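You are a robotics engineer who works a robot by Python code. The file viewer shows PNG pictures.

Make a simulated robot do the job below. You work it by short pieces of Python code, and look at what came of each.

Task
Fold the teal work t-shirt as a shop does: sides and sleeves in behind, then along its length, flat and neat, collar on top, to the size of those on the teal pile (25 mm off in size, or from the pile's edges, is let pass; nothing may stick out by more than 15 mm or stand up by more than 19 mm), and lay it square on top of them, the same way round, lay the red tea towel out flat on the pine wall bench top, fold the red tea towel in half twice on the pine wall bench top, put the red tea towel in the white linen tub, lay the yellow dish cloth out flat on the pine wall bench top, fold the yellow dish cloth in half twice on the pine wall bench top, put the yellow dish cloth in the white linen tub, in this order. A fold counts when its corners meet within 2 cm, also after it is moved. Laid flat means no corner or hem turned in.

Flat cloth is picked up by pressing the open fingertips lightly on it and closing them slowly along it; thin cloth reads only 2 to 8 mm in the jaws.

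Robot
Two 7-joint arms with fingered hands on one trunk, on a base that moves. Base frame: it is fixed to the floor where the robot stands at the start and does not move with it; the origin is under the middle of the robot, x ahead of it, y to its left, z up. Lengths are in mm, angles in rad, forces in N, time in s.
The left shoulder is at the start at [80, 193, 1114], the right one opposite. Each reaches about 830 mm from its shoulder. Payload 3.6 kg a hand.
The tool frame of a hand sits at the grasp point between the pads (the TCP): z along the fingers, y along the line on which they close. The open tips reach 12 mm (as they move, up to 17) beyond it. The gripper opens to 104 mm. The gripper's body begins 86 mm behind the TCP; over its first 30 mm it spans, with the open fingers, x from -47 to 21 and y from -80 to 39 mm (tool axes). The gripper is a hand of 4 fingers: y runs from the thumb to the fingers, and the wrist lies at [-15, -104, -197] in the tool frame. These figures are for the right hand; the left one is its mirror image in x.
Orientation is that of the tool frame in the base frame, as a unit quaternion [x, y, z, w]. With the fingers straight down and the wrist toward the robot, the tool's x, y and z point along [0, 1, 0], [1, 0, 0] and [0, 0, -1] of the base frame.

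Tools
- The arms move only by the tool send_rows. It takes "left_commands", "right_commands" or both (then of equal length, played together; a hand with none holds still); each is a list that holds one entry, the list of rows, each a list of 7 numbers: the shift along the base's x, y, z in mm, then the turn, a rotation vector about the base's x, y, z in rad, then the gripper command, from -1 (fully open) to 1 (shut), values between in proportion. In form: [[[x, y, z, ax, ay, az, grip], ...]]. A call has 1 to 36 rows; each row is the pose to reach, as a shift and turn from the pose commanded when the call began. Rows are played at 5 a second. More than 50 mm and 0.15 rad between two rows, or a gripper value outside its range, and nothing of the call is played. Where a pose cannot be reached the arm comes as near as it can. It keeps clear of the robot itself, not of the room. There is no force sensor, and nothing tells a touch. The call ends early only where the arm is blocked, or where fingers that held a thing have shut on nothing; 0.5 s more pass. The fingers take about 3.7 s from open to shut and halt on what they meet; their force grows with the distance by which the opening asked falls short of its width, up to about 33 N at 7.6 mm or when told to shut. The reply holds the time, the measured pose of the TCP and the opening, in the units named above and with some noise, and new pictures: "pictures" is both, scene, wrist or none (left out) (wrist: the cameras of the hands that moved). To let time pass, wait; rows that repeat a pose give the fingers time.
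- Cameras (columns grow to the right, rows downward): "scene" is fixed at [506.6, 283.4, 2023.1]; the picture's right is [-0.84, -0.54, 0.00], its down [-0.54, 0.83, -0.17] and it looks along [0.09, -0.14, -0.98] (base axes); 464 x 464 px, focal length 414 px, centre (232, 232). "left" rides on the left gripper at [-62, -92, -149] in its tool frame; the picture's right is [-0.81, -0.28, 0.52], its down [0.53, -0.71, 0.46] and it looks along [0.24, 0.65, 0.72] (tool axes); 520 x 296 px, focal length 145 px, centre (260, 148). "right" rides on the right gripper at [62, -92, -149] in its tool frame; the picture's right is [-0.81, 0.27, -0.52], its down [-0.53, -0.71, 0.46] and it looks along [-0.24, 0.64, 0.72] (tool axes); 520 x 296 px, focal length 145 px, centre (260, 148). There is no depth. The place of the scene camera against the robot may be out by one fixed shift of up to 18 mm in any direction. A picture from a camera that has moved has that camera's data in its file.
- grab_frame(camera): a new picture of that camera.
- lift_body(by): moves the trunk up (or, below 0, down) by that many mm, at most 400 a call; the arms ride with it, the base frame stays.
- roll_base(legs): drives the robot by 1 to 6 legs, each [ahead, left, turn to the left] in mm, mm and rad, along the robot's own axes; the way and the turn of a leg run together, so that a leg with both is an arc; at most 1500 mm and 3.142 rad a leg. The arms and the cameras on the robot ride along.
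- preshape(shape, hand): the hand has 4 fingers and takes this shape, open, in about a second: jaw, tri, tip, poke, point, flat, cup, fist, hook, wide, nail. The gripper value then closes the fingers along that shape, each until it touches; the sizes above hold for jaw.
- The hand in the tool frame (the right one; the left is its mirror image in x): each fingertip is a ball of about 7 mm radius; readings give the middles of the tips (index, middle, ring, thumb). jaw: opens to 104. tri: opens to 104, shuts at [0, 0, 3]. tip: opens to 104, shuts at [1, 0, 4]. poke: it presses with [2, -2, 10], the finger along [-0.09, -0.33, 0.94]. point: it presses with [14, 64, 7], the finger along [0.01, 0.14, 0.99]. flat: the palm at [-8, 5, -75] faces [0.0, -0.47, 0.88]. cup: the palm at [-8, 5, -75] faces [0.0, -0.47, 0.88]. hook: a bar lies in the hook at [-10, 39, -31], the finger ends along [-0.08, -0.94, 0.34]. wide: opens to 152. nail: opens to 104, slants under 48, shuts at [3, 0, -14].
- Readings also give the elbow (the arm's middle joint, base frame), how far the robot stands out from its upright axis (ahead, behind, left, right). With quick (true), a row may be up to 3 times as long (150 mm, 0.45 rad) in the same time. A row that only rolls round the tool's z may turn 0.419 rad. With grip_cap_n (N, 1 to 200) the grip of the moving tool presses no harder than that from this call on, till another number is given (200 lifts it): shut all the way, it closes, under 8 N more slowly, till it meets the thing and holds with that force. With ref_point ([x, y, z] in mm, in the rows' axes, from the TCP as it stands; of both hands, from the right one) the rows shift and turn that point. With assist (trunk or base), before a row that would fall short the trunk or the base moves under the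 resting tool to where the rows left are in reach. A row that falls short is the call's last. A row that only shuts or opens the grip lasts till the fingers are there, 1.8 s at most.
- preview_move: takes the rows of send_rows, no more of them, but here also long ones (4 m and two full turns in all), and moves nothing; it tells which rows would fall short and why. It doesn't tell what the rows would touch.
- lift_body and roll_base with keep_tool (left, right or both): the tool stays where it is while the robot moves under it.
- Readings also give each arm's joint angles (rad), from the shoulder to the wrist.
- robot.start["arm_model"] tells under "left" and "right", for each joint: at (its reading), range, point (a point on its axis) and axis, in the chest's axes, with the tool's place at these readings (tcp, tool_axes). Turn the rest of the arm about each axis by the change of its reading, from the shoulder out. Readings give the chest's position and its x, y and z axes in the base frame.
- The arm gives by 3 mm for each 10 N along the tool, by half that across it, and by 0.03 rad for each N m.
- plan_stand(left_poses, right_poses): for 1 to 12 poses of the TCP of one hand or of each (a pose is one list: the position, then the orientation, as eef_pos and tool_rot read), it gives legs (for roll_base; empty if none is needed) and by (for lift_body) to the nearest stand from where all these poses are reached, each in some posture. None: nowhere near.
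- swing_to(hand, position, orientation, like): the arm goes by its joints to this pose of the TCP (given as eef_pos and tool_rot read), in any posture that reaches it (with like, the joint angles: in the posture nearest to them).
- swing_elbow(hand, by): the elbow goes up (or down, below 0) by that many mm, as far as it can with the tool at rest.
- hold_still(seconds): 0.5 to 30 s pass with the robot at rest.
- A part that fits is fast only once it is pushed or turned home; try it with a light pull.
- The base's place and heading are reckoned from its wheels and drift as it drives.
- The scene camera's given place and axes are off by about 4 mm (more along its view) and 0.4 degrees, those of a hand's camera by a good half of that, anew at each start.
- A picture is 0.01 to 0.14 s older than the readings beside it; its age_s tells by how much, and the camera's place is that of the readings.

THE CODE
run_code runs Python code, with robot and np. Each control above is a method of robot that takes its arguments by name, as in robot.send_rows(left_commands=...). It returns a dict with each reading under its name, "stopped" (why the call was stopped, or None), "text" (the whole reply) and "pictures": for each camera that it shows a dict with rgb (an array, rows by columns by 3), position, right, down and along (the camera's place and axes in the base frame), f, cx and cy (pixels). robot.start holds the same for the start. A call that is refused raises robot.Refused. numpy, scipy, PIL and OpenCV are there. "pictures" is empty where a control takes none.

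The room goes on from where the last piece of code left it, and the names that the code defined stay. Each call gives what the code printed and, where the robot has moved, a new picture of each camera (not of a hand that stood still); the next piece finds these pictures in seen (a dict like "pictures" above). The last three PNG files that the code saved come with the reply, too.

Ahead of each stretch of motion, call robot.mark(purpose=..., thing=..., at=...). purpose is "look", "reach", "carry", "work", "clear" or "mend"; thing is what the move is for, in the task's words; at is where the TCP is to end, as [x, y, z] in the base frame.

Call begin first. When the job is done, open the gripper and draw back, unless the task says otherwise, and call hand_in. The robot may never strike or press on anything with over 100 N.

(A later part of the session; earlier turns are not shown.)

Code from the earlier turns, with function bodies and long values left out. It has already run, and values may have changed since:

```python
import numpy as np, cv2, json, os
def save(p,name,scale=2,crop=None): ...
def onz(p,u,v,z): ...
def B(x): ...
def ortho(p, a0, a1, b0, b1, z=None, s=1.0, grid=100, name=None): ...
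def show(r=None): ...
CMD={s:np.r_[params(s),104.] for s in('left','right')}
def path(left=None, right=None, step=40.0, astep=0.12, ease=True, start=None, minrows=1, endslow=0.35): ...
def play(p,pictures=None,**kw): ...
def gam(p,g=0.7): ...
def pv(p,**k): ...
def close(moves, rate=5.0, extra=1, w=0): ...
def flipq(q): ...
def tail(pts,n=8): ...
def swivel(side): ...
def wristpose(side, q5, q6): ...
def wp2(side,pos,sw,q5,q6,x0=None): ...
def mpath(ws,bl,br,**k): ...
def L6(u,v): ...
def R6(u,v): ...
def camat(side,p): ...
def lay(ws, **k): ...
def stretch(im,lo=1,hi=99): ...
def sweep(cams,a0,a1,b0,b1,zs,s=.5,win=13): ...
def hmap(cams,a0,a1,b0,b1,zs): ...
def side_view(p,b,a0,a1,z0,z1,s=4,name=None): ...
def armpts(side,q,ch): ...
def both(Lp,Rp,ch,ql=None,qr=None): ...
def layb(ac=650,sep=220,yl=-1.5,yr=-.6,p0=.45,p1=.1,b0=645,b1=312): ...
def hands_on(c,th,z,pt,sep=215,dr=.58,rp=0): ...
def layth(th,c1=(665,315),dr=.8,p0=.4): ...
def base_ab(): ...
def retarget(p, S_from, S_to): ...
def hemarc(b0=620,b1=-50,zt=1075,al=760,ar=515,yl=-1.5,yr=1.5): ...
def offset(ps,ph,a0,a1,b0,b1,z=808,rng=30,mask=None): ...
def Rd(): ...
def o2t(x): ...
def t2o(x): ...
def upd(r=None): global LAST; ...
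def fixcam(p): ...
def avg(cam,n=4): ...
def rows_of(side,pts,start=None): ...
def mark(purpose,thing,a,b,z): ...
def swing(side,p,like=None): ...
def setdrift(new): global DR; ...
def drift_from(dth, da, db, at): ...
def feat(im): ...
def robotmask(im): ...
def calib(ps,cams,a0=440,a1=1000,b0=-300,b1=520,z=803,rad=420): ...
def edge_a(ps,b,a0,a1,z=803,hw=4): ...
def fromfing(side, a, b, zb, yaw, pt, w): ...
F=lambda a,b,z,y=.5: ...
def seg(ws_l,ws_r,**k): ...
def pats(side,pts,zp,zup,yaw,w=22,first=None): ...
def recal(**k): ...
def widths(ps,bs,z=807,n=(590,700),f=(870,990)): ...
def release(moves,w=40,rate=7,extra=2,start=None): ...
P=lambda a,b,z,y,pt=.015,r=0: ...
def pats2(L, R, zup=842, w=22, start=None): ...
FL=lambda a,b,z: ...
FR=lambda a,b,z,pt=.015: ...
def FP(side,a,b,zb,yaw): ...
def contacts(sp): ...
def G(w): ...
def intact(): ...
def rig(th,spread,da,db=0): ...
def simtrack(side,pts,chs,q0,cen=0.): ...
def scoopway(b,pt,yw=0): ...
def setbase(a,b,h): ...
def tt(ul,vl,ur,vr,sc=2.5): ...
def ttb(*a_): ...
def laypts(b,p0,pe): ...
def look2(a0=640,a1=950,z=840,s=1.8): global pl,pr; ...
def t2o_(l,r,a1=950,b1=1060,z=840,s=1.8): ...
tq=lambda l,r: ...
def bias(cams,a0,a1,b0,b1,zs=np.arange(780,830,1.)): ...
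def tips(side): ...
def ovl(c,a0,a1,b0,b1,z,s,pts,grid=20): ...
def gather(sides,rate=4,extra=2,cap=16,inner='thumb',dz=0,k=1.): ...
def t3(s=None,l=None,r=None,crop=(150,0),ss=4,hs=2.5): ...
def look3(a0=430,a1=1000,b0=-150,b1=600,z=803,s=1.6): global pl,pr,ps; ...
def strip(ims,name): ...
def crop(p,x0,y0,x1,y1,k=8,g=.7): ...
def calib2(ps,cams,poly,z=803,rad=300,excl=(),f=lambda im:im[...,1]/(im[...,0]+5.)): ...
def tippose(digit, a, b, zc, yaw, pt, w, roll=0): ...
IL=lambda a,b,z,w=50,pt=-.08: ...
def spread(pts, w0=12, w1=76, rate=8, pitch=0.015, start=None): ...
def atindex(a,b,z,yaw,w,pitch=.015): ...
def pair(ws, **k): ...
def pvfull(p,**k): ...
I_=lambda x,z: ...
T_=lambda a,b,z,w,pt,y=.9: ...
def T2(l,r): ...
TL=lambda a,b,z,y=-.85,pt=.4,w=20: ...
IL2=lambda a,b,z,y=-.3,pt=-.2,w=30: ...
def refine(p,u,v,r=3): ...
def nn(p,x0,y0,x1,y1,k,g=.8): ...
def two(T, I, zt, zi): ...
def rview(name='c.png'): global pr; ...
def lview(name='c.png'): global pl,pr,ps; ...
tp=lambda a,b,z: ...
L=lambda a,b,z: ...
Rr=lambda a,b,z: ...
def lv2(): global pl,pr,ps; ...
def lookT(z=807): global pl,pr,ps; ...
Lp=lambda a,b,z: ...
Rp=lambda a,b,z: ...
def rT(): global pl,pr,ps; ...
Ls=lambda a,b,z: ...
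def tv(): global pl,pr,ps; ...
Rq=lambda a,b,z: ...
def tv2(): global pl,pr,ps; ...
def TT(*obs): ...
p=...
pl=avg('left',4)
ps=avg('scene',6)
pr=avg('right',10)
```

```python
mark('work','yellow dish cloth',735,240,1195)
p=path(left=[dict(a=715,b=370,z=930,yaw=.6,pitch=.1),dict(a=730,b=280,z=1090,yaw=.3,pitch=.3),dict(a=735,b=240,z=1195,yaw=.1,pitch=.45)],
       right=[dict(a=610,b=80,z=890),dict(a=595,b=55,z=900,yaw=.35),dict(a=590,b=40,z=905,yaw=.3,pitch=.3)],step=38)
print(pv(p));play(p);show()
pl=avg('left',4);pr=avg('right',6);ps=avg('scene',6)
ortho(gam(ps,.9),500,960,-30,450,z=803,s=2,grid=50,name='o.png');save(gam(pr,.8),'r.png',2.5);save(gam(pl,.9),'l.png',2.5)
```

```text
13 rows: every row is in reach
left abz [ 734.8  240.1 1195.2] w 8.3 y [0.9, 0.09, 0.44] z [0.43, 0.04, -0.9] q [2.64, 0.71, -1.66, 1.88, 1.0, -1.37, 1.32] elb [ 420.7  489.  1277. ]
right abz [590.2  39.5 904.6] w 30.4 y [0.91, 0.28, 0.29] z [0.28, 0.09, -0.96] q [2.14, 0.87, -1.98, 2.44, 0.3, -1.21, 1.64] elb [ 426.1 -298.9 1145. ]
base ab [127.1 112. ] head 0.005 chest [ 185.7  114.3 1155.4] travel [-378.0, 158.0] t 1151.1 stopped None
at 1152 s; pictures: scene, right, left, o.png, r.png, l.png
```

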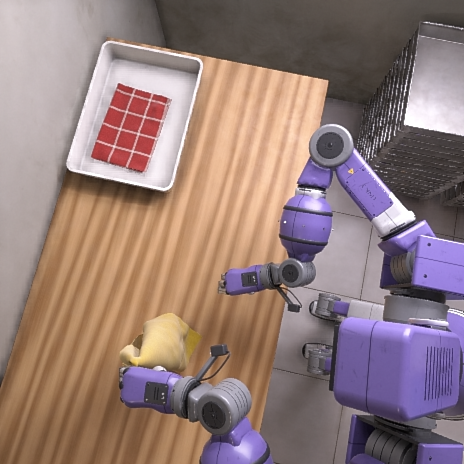

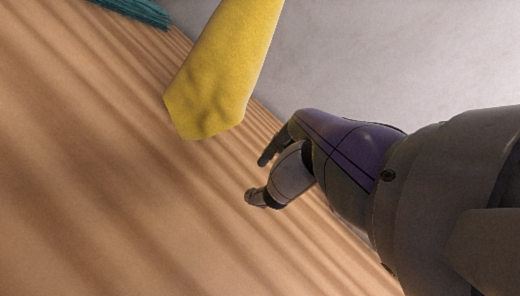

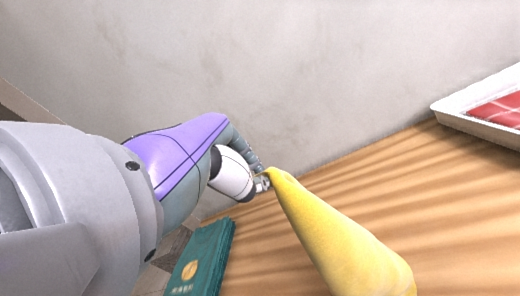

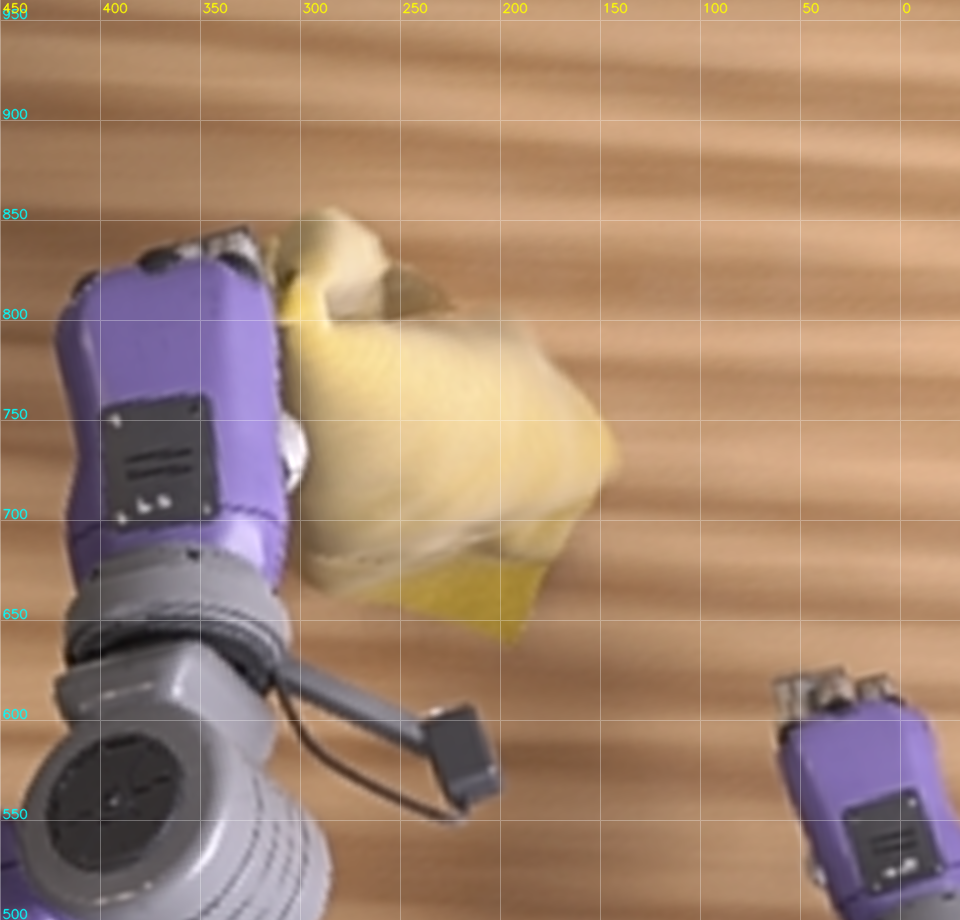

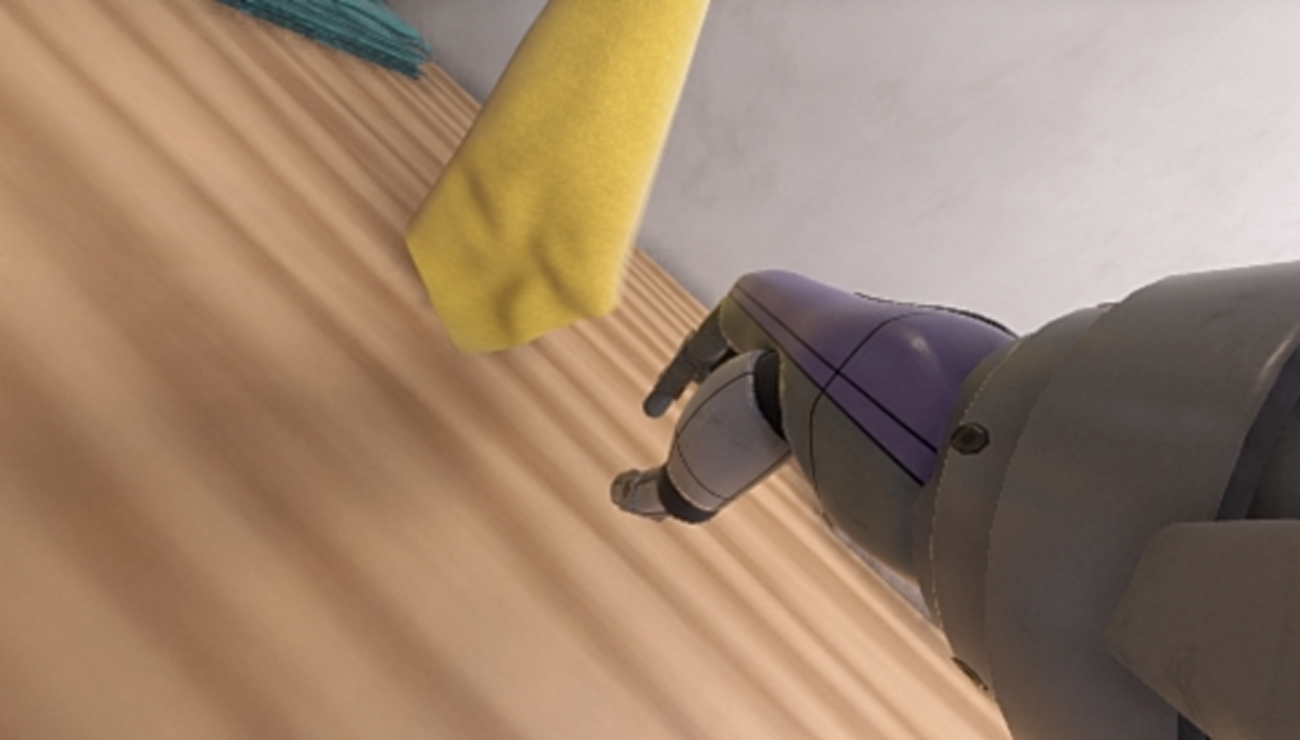

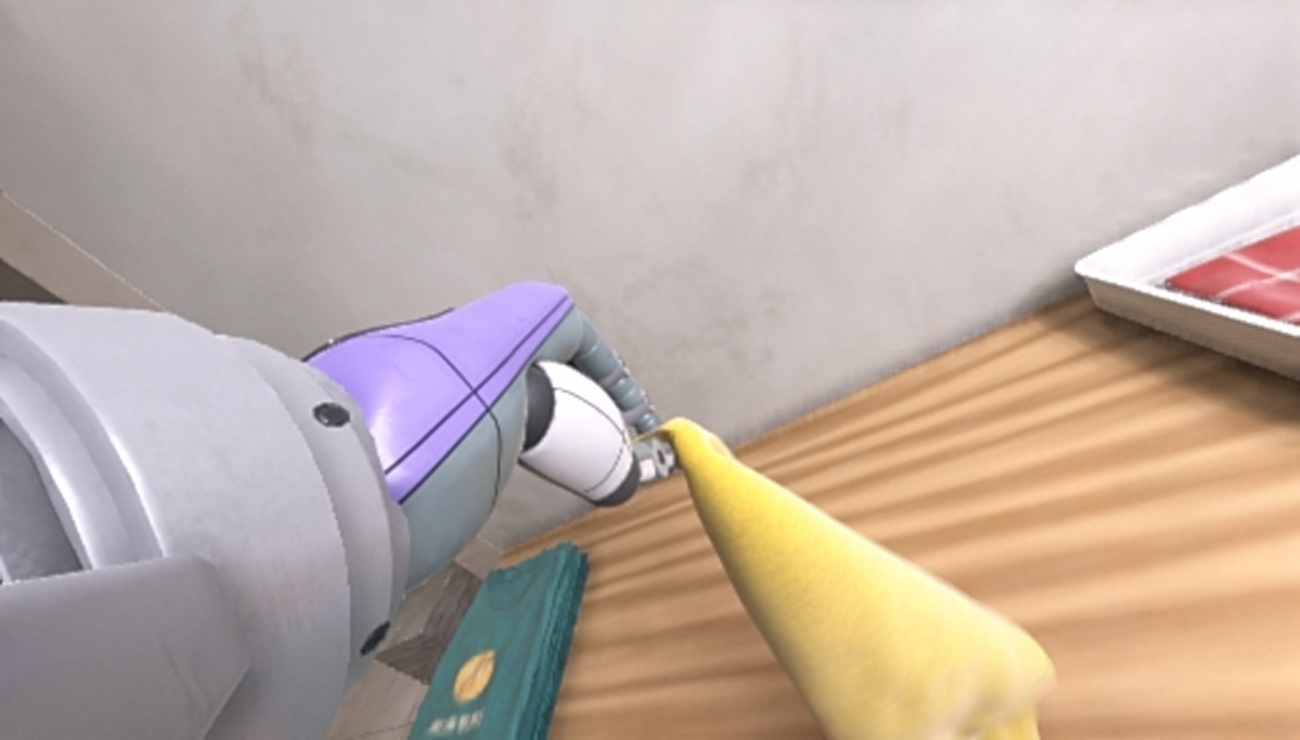

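```python
mark('work','yellow dish cloth',560,290,930)
p=path(left=[dict(a=830,b=225,z=1235,yaw=-.4,pitch=.5),dict(a=885,b=215,z=1215,yaw=-.7,pitch=.45),dict(a=820,b=225,z=1140,yaw=-.75,pitch=.35),dict(a=690,b=255,z=1030,yaw=-.7,pitch=.2),dict(a=570,b=290,z=935,yaw=-.6,pitch=.05)],
       right=[dict(a=610,b=20,z=915),dict(a=630,b=10,z=920),dict(a=660,b=5,z=925),dict(a=690,b=0,z=925),dict(a=720,b=0,z=920,yaw=.45,pitch=.15)],step=36)
print(pv(p))
```

```text
21 rows: every row is in reach
at 1152 s; pictures: scene
```

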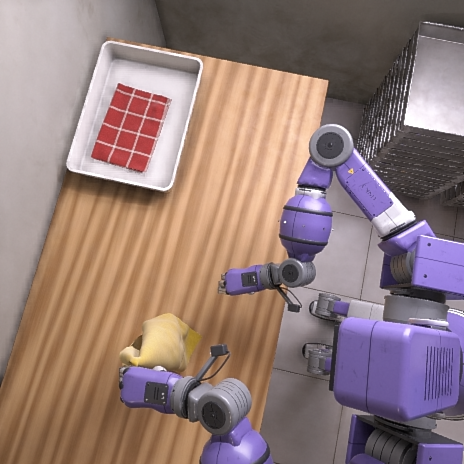

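```python
play(p);show()
pl=avg('left',4);pr=avg('right',6);ps=avg('scene',6)
ortho(gam(ps,.9),500,1040,-30,450,z=808,s=2,grid=50,name='o.png');save(gam(pr,.8),'r.png',2.5);save(gam(pl,.9),'l.png',2.5)
```

```text
left abz [570.  289.8 934.9] w 8.3 y [0.83, -0.56, 0.05] z [0.04, -0.03, -1.0] q [2.15, 1.3, -1.71, 2.34, 1.17, -0.89, 0.58] elb [ 314.2  599.5 1147. ]
right abz [720.   -0.5 919.4] w 30.4 y [0.89, 0.43, 0.15] z [0.13, 0.07, -0.99] q [2.39, 0.79, -2.11, 1.86, 0.99, -0.61, 1.0] elb [ 435.5 -282.7 1199. ]
base ab [127.1 112. ] head 0.005 chest [ 185.9  114.  1154.2] travel [-378.0, 158.0] t 1160.2 stopped None
at 1160 s; pictures: scene, right, left, o.png, r.png, l.png
```

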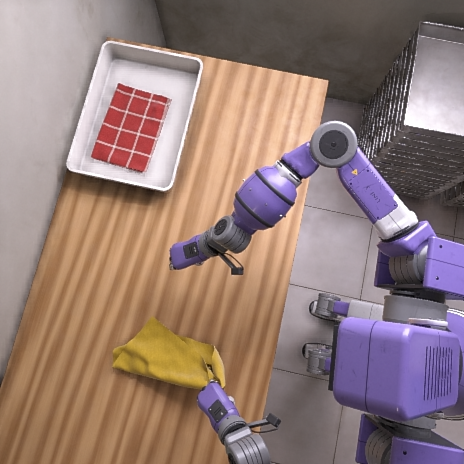

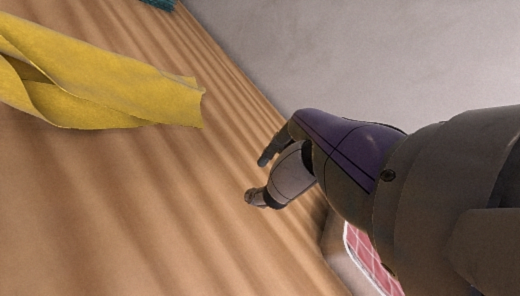

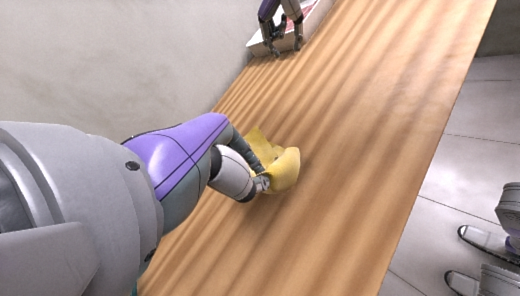

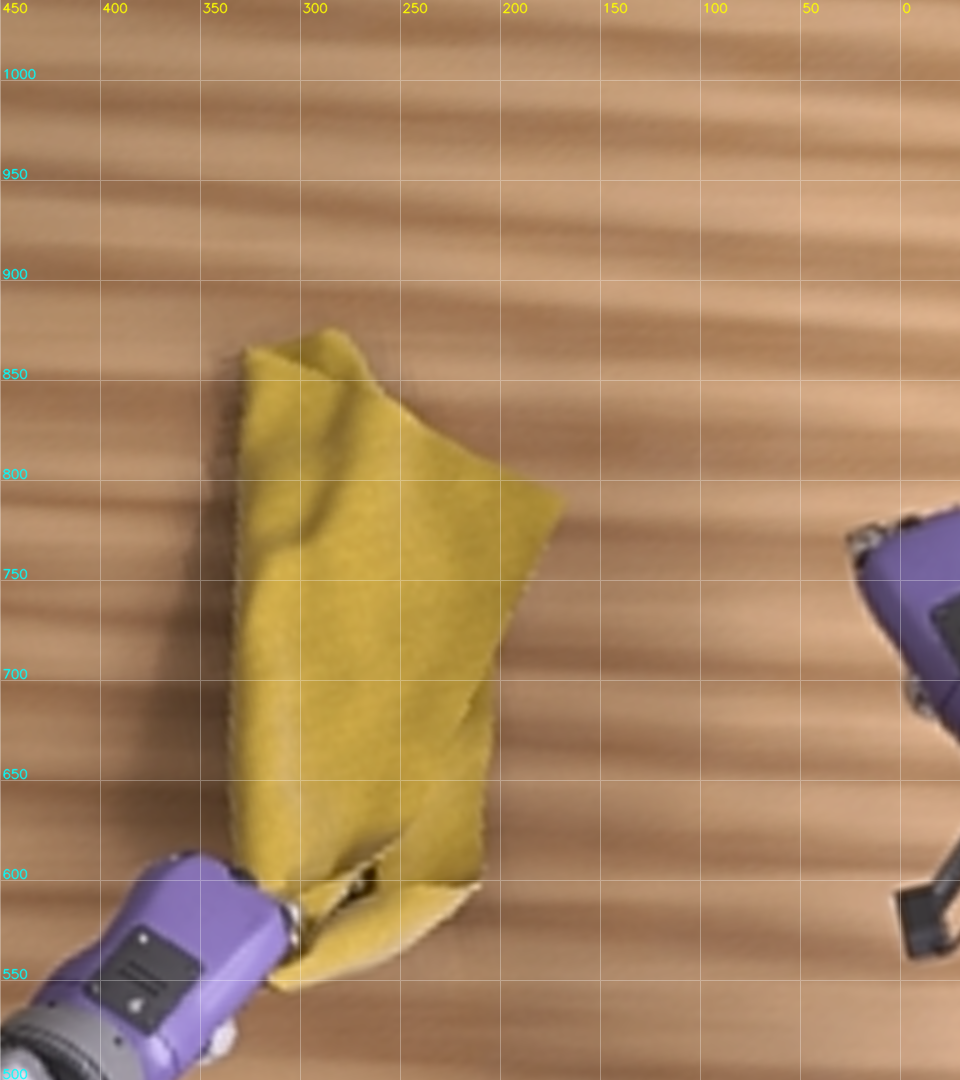

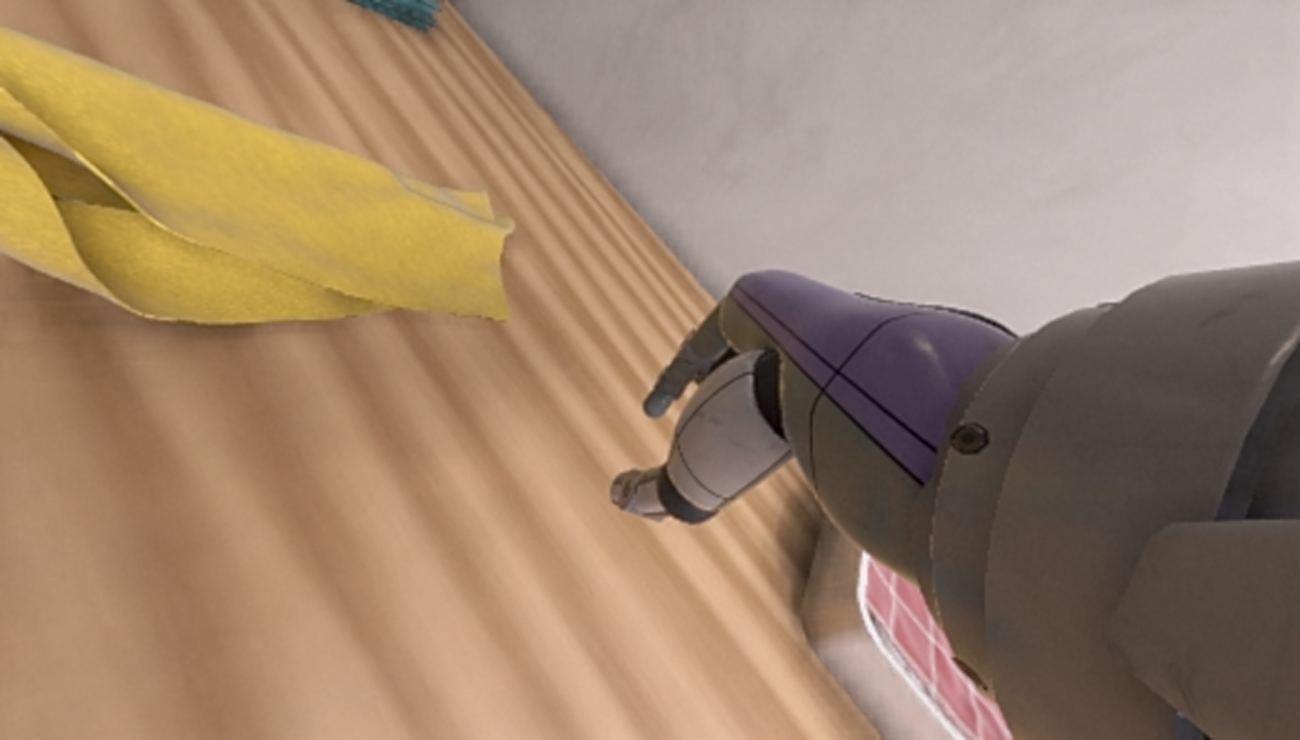

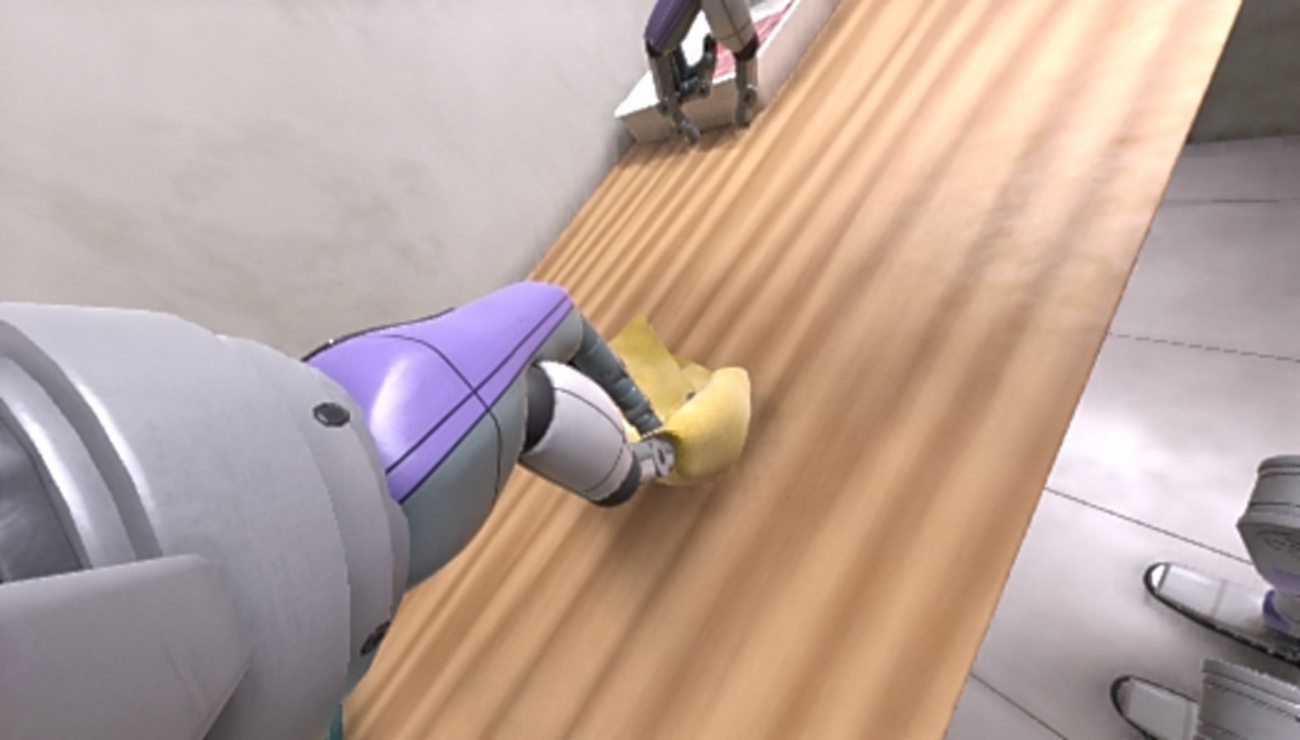

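```python
c=B(onz(pr,507/2.5,320/2.5,802));print(c)
u=np.array([-.91,.41]);v=np.array([.41,.91])
g=two(c[:2]+19*u+6*v,c[:2]+19*u+52*v,808.2,808.6);print(np.round(g,2))
up=list(g);up[2]+=28
mark('reach','yellow dish cloth',*g[:3])
p=path(right=[dict(a=760,b=120,z=880,yaw=.85,pitch=.05),tuple(up)],step=32);print(pv(p));play(p);show()
pl=avg('left',4);pr=avg('right',6);ps=avg('scene',6)
ortho(gam(pr,.8),680,880,120,340,z=802,s=4,grid=20,name='o.png');save(gam(pr,.8),'r.png',2.5)
```

```text
[793.1 158.1 802. ]
[788.  192.9 811.7   1.1   0.    0.   31.9]
9 rows: every row is in reach
left abz [570.  289.9 934.9] w 8.3 y [0.83, -0.56, 0.05] z [0.04, -0.03, -1.0] q [2.15, 1.3, -1.71, 2.34, 1.17, -0.89, 0.58] elb [ 314.2  599.5 1149. ]
right abz [788.1 192.8 839.1] w 29.4 y [0.41, 0.91, 0.03] z [0.01, 0.03, -1.0] q [1.92, 0.03, -1.68, 0.64, 2.0, -0.81, -0.74] elb [ 511.1  -56.4 1090. ]
base ab [127.1 112. ] head 0.005 chest [ 185.5  114.2 1155.8] travel [-378.0, 158.0] t 1162.5 stopped None
at 1162 s; pictures: scene, right, o.png, r.png
```

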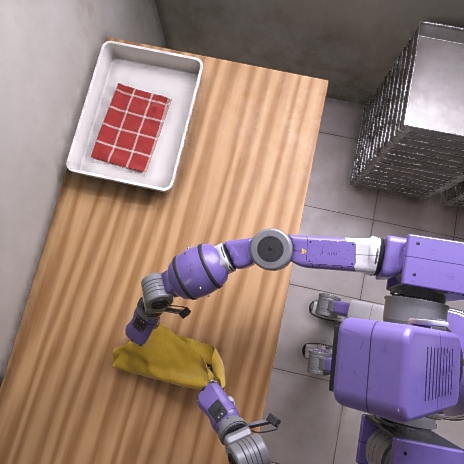

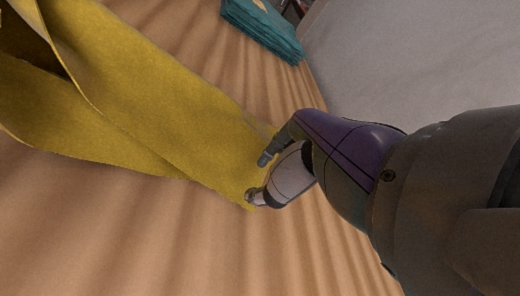

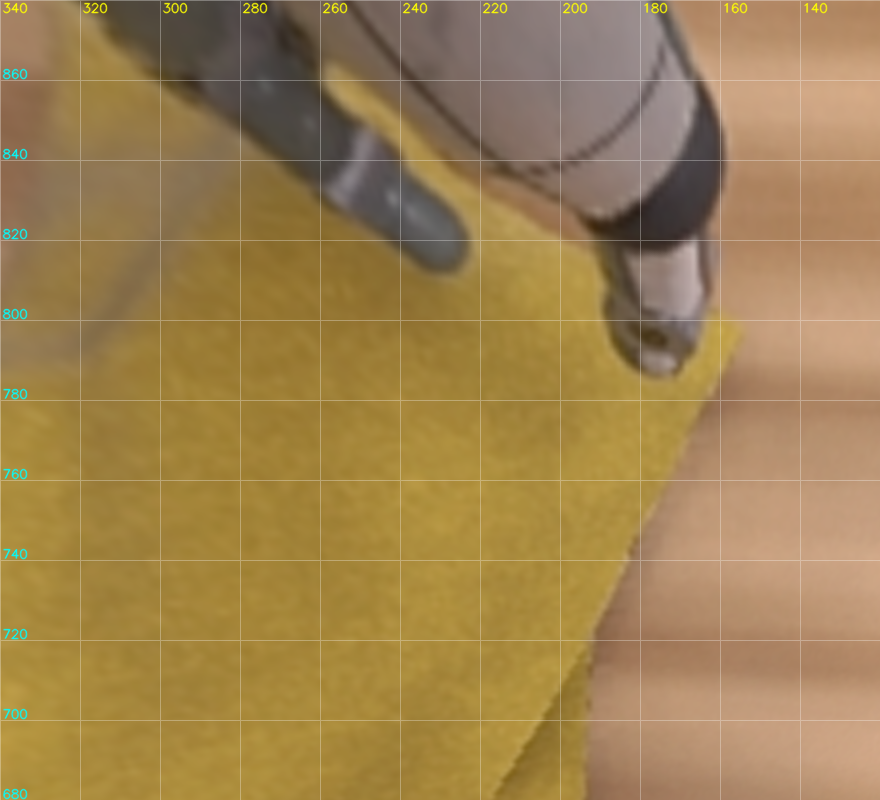

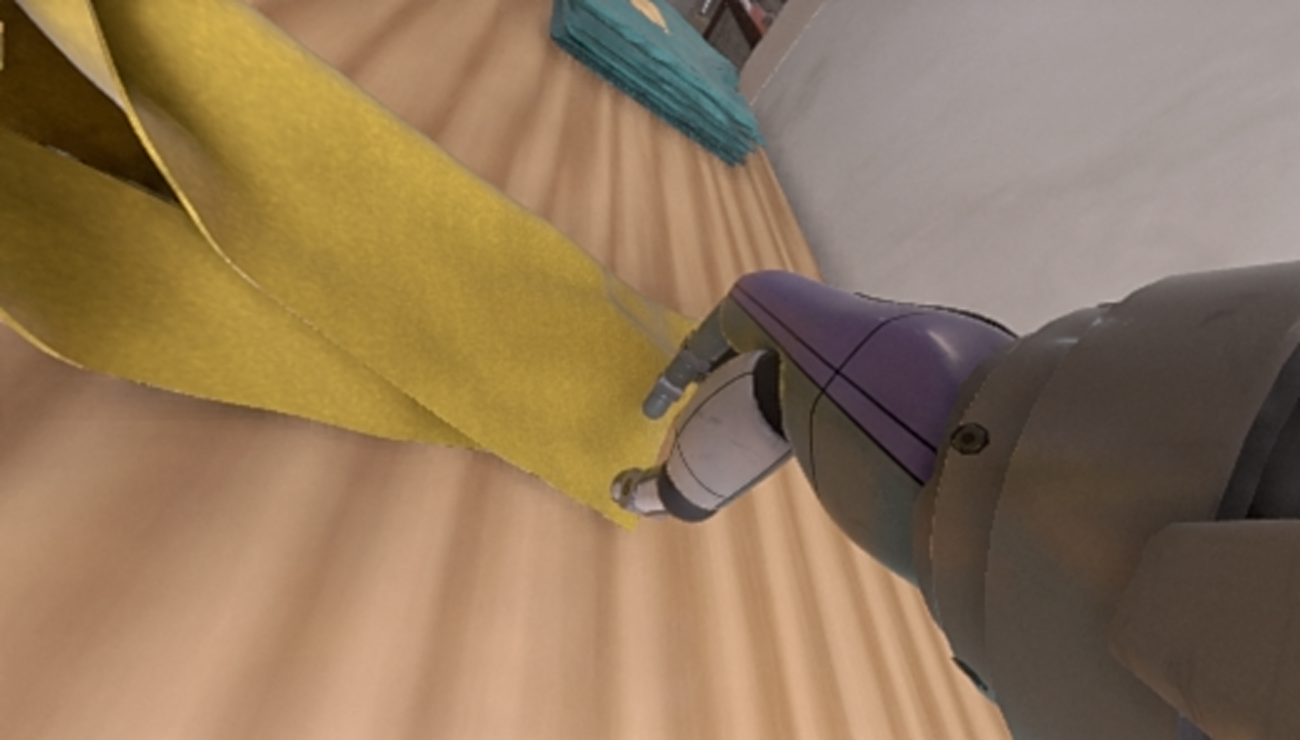

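```python
c=np.array([797,155.]);u=np.array([-.89,.46]);v=np.array([.46,.89])
g=two(c+20*u+6*v,c+20*u+52*v,807.8,808.2);print(np.round(g,2))
p=path(right=[g],step=15,endslow=.25);print(pv(p));play(p,grip_cap_n=20);show();print(tips('right'))
r=gather(['right'],rate=4,extra=2,cap=20,inner='index',k=.8);show();print(tips('right'))
pr=avg('right',6)
strip([nn(pr,190,130,300,240,8,.6)],'a.png')
```

```text
[792.8 190.6 811.3   1.1   0.    0.   32.1]
4 rows: every row is in reach
left abz [569.5 289.9 935. ] w 8.3 y [0.83, -0.56, 0.05] z [0.04, -0.03, -1.0] q [2.15, 1.3, -1.71, 2.34, 1.17, -0.89, 0.58] elb [ 314.2  599.5 1149. ]
right abz [792.6 190.7 813.3] w 29.9 y [0.46, 0.89, 0.03] z [0.01, 0.02, -1.0] q [1.87, -0.01, -1.67, 0.55, 1.98, -0.78, -0.74] elb [ 507.1  -44.  1075. ]
base ab [127.1 111.9] head 0.005 chest [ 185.   114.2 1155.9] travel [-378.0, 158.0] t 1163.8 stopped None
[[803.4, 211.5, 810.0], [782.1, 170.2, 809.4]]
left abz [569.5 289.8 935. ] w 8.3 y [0.83, -0.56, 0.05] z [0.04, -0.03, -1.0] q [2.15, 1.3, -1.71, 2.34, 1.17, -0.89, 0.58] elb [ 314.2  599.5 1149. ]
right abz [798.4 201.  813.4] w 0.0 y [0.46, 0.89, 0.03] z [0.01, 0.02, -1.0] q [1.86, -0.13, -1.62, 0.34, 2.01, -0.83, -0.86] elb [ 499.9   -8.1 1073. ]
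base ab [127.1 112. ] head 0.005 chest [ 184.9  114.1 1155.8] travel [-378.0, 158.0] t 1166.5 stopped None
[[796.7, 204.8, 809.7], [796.0, 195.0, 808.9]]
at 1167 s; pictures: scene, right, a.png
```

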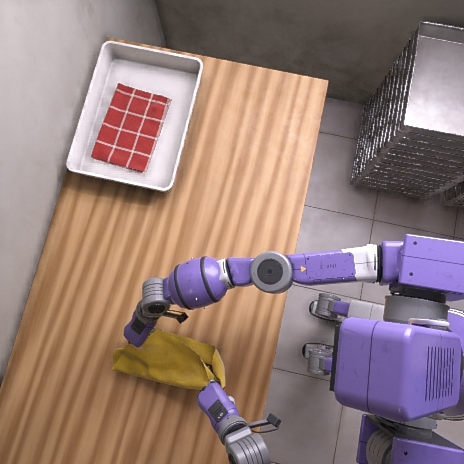

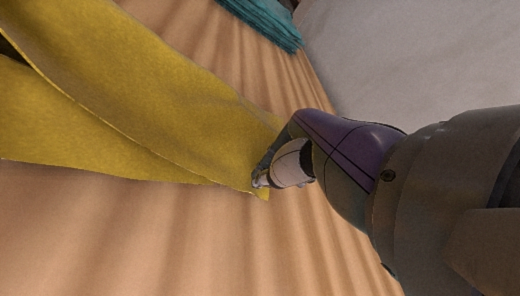

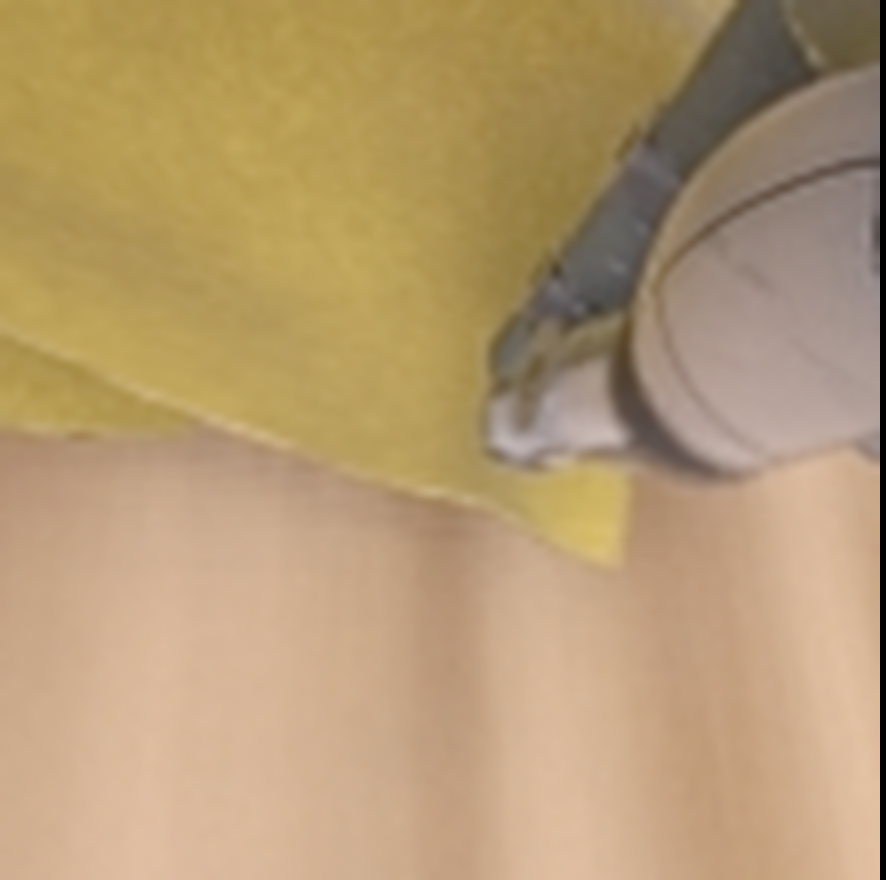

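```python
ortho(gam(pr,.7),700,860,130,300,z=802,s=5,grid=20,name='o.png')
print(B(onz(pr,190+622/8,130+567/8,802)),B(onz(pr,190+290/8,130+448/8,804)), CMD['right'])
```

```text
[814.3 171.9 802. ] [758.8 189.4 804. ] [798.3 201.2 811.3   1.1   0.    0.    0. ]
at 1167 s; pictures: o.png
```

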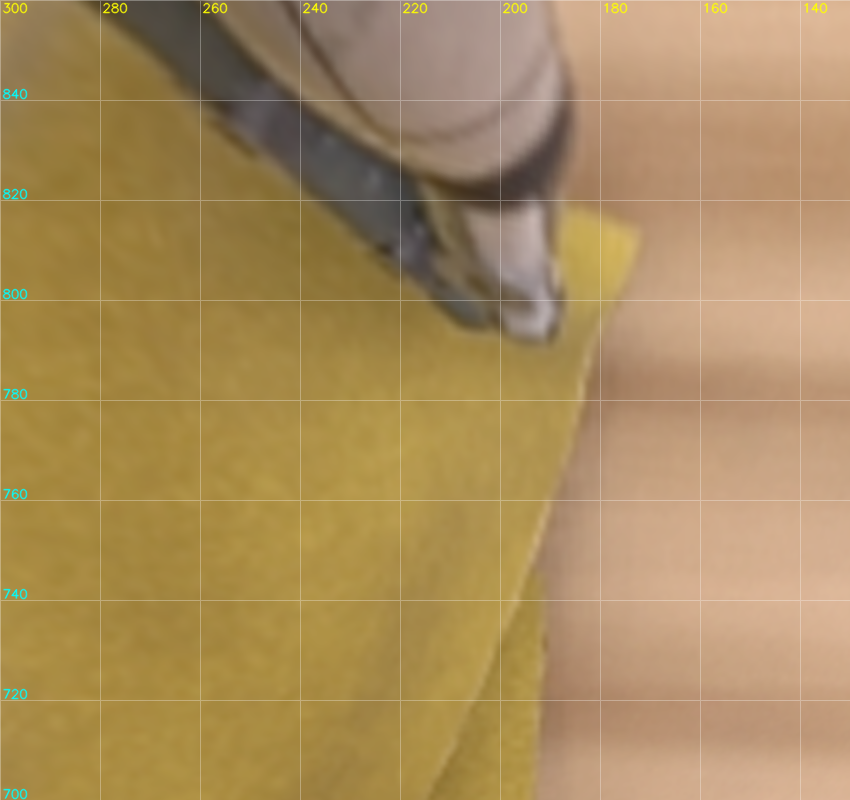

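```python
mark('mend','yellow dish cloth',765,170,812)
g1=tippose('thumb',792,190,807.6,1.1,.12,8);g2=tippose('thumb',752,148,807.6,1.0,.12,32)
p=path(right=[g1,g2],step=12,endslow=.4);print(pv(p));play(p);show();print(tips('right'))
pr=avg('right',6);ortho(gam(pr,.7),660,840,90,280,z=802,s=5,grid=20,name='o.png')
```

```text
7 rows: every row is in reach
left abz [569.8 290.  934.9] w 8.3 y [0.83, -0.56, 0.05] z [0.04, -0.03, -1.0] q [2.16, 1.3, -1.71, 2.34, 1.17, -0.89, 0.58] elb [ 314.2  599.5 1147. ]
right abz [764.6 167.2 815.4] w 35.6 y [0.54, 0.83, 0.12] z [0.06, 0.11, -0.99] q [1.98, 0.26, -1.9, 1.11, 1.87, -0.45, -0.32] elb [ 509.8 -132.6 1100. ]
base ab [127.1 112. ] head 0.005 chest [ 185.6  114.2 1153.8] travel [-378.0, 158.0] t 1168.6 stopped None
[[777.3, 186.7, 813.9], [749.0, 143.5, 809.5]]
at 1169 s; pictures: scene, right, o.png
```

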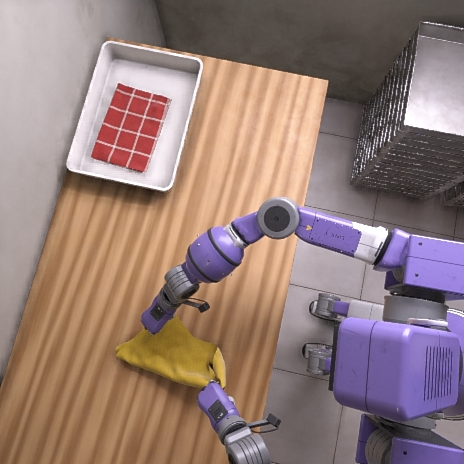

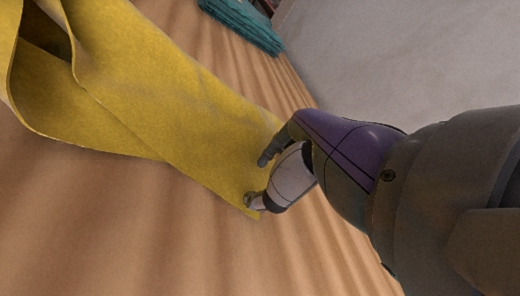

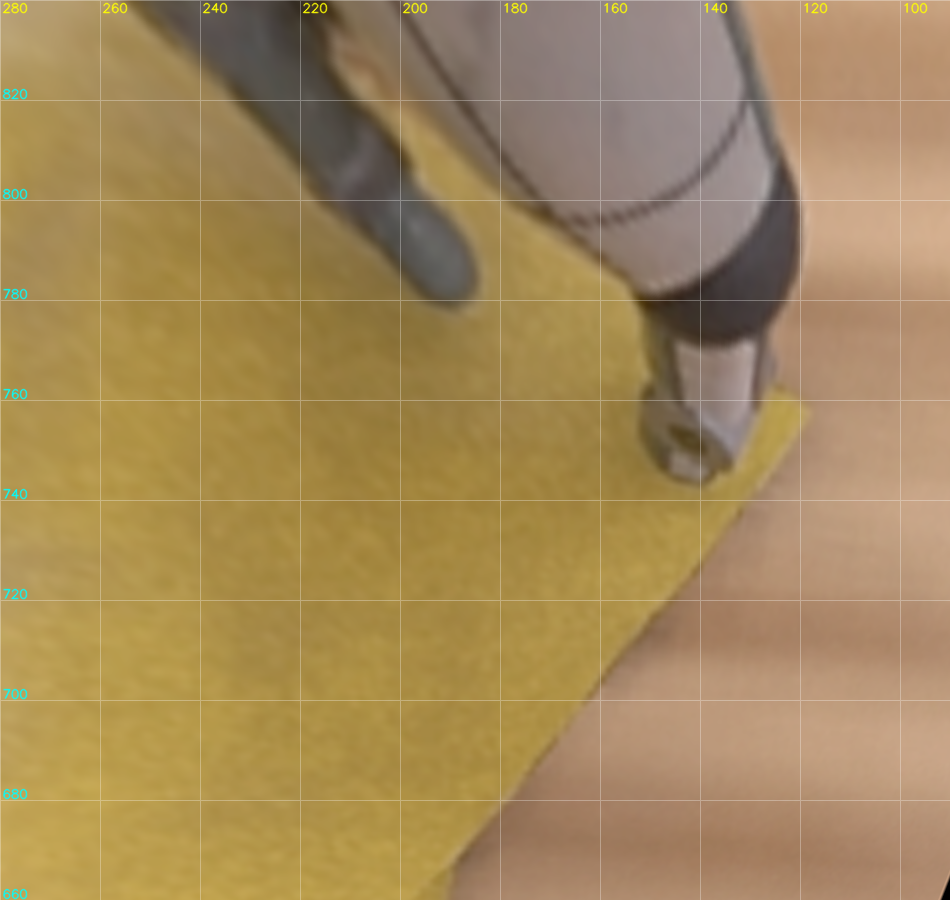

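```python
g=two((750,145),(778,181),807.6,807.3);print(np.round(g,2))
p=path(right=[g],step=10,astep=.05,endslow=.4);print(pv(p));play(p,grip_cap_n=20);print(tips('right'))
r=gather(['right'],rate=4,extra=2,cap=20,inner='index',k=.4);show();print(tips('right'))
pr=avg('right',6)
strip([nn(pr,190,130,300,240,8,.6)],'a.png')
```

```text
[764.4 163.5 810.7   0.9   0.    0.   31.6]
5 rows: every row is in reach
[[778.1, 181.3, 808.5], [748.5, 144.7, 809.2]]
left abz [569.8 289.8 934.9] w 8.3 y [0.83, -0.56, 0.05] z [0.04, -0.03, -1.0] q [2.16, 1.3, -1.71, 2.34, 1.17, -0.89, 0.58] elb [ 314.2  599.5 1147. ]
right abz [767.3 167.8 810.6] w 5.7 y [0.62, 0.79, 0.01] z [0.01, 0.01, -1.0] q [2.03, 0.18, -1.98, 1.04, 1.82, -0.52, -0.12] elb [ 514.4 -106.9 1113. ]
base ab [127.1 112. ] head 0.005 chest [ 185.7  114.2 1153.8] travel [-378.0, 158.0] t 1173.4 stopped None
[[769.6, 172.2, 808.5], [765.6, 163.9, 809.9]]
at 1173 s; pictures: scene, right, a.png
```

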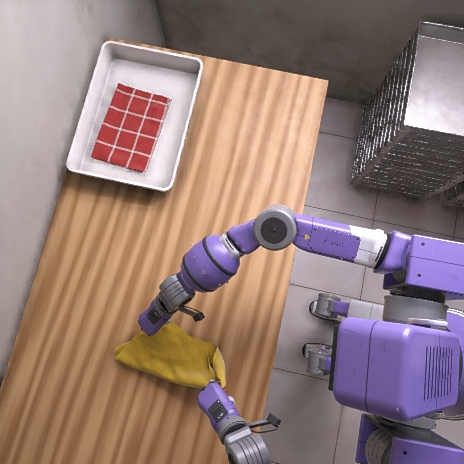

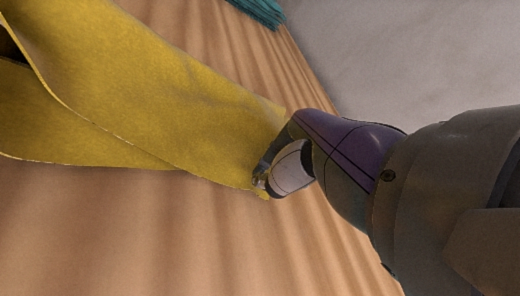

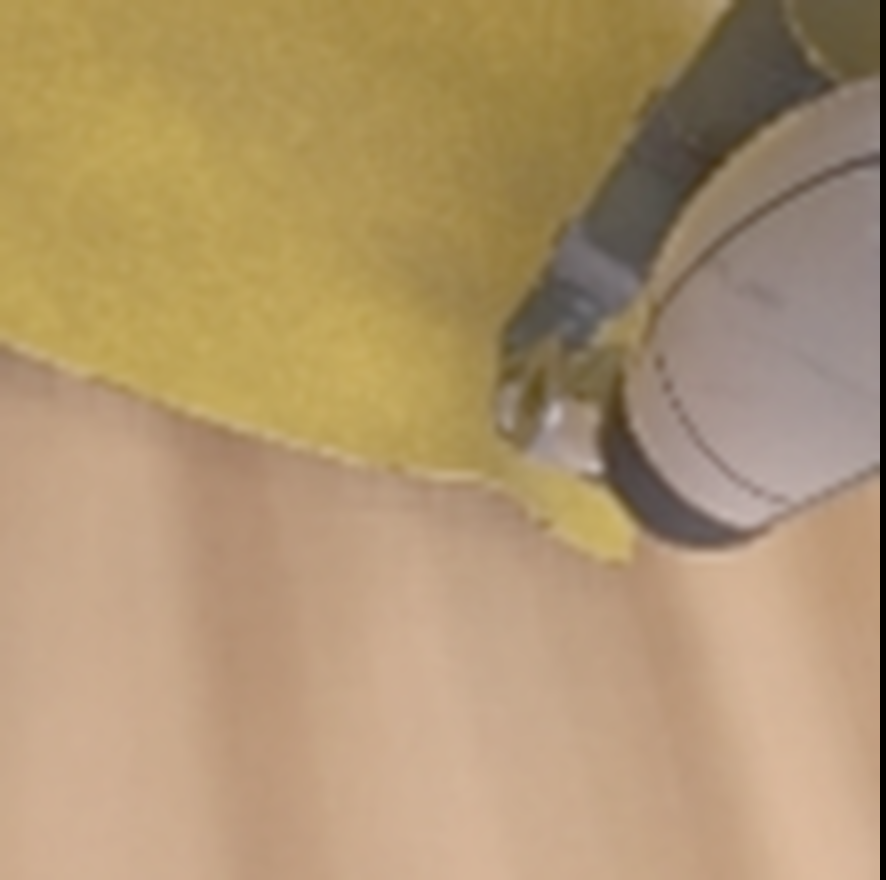

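```python
g1=tippose('thumb',764,162,808.4,.92,.12,10);g2=tippose('thumb',752,147,808.4,.92,.09,38);g=two((752,147),(783.5,188.5),808.3,805.6);print(np.round(g,2))
p=path(right=[g1,g2,g],step=8,astep=.06,endslow=.4);print(pv(p));r=play(p,grip_cap_n=20);show();print(tips('right'))
pr=avg('right',6)
strip([nn(pr,190,130,300,240,8,.6),ortho(gam(pr,.7),680,840,90,260,z=802,s=5,grid=20)],'a.png')
```

```text
[768.3 168.4 810.2   0.9  -0.    0.   38.1]
7 rows: every row is in reach
left abz [569.8 290.  934.9] w 8.3 y [0.83, -0.56, 0.05] z [0.04, -0.03, -1.0] q [2.15, 1.3, -1.71, 2.34, 1.17, -0.89, 0.58] elb [ 314.2  599.5 1148. ]
right abz [769.  169.1 812.2] w 36.9 y [0.6, 0.8, -0.03] z [-0.02, -0.02, -1.0] q [2.03, 0.14, -1.98, 0.97, 1.87, -0.58, -0.18] elb [ 514.6  -94.6 1113. ]
base ab [127.1 112. ] head 0.005 chest [ 185.4  114.2 1154.9] travel [-378.0, 158.0] t 1175.3 stopped None
[[782.6, 185.7, 808.9], [753.3, 148.2, 810.1]]
at 1176 s; pictures: scene, right, a.png
```

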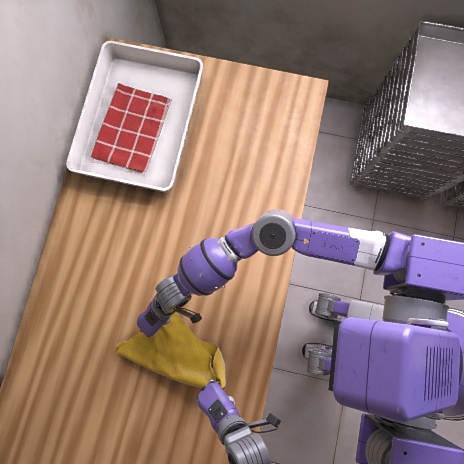

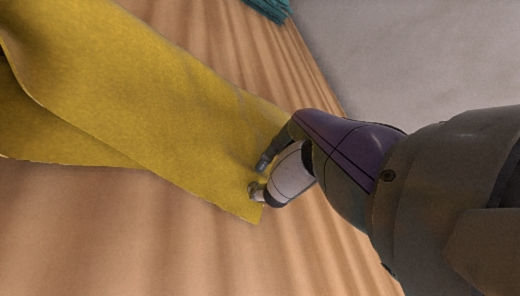

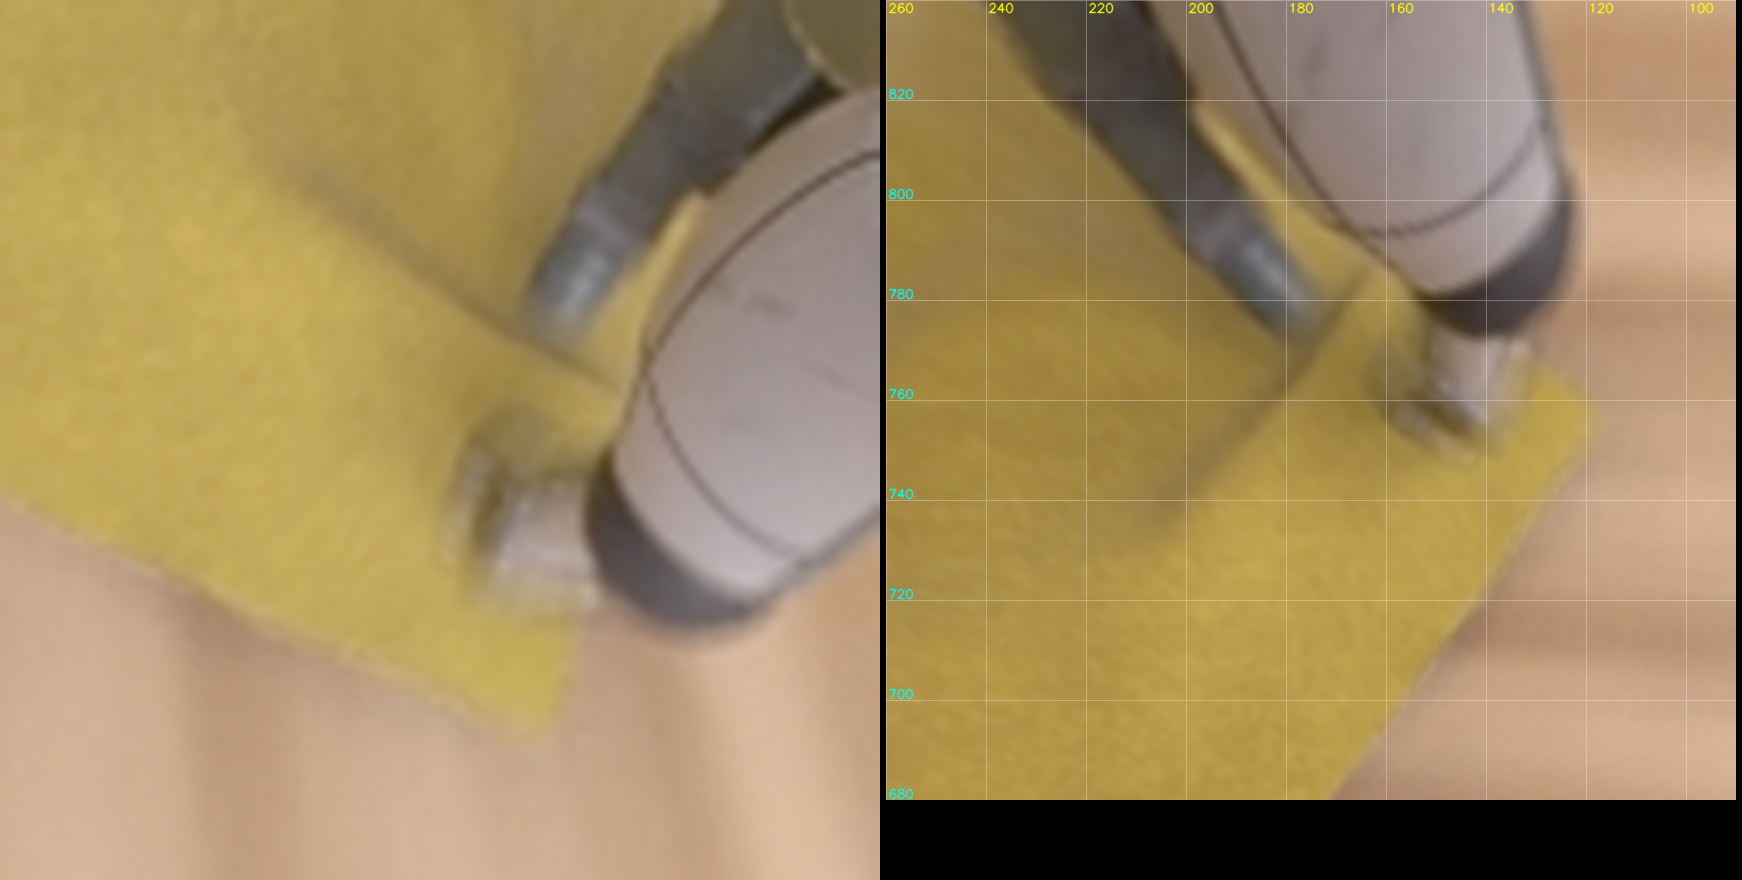

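```python
CMD['right'][6]=20
r=play(close({'right':dict(z=CMD['right'][2]+.6)},rate=5,extra=2),grip_cap_n=20);show();print(tips('right'))
pr=avg('right',6)
strip([nn(pr,190,130,300,240,8,.6)],'a.png')
```

```text
left abz [569.6 289.8 935. ] w 8.3 y [0.83, -0.56, 0.05] z [0.04, -0.03, -1.0] q [2.15, 1.3, -1.71, 2.34, 1.17, -0.89, 0.58] elb [ 314.2  599.5 1148. ]
right abz [768.8 168.4 812.7] w 39.5 y [0.6, 0.8, -0.03] z [-0.02, -0.02, -1.0] q [2.03, 0.14, -1.98, 0.98, 1.87, -0.58, -0.18] elb [ 515.3  -95.8 1114. ]
base ab [127.1 111.9] head 0.005 chest [ 185.2  114.  1154.9] travel [-378.0, 158.0] t 1196.8 stopped None
[[783.7, 188.6, 808.1], [752.6, 147.5, 811.7]]
at 1197 s; pictures: scene, right, a.png
```

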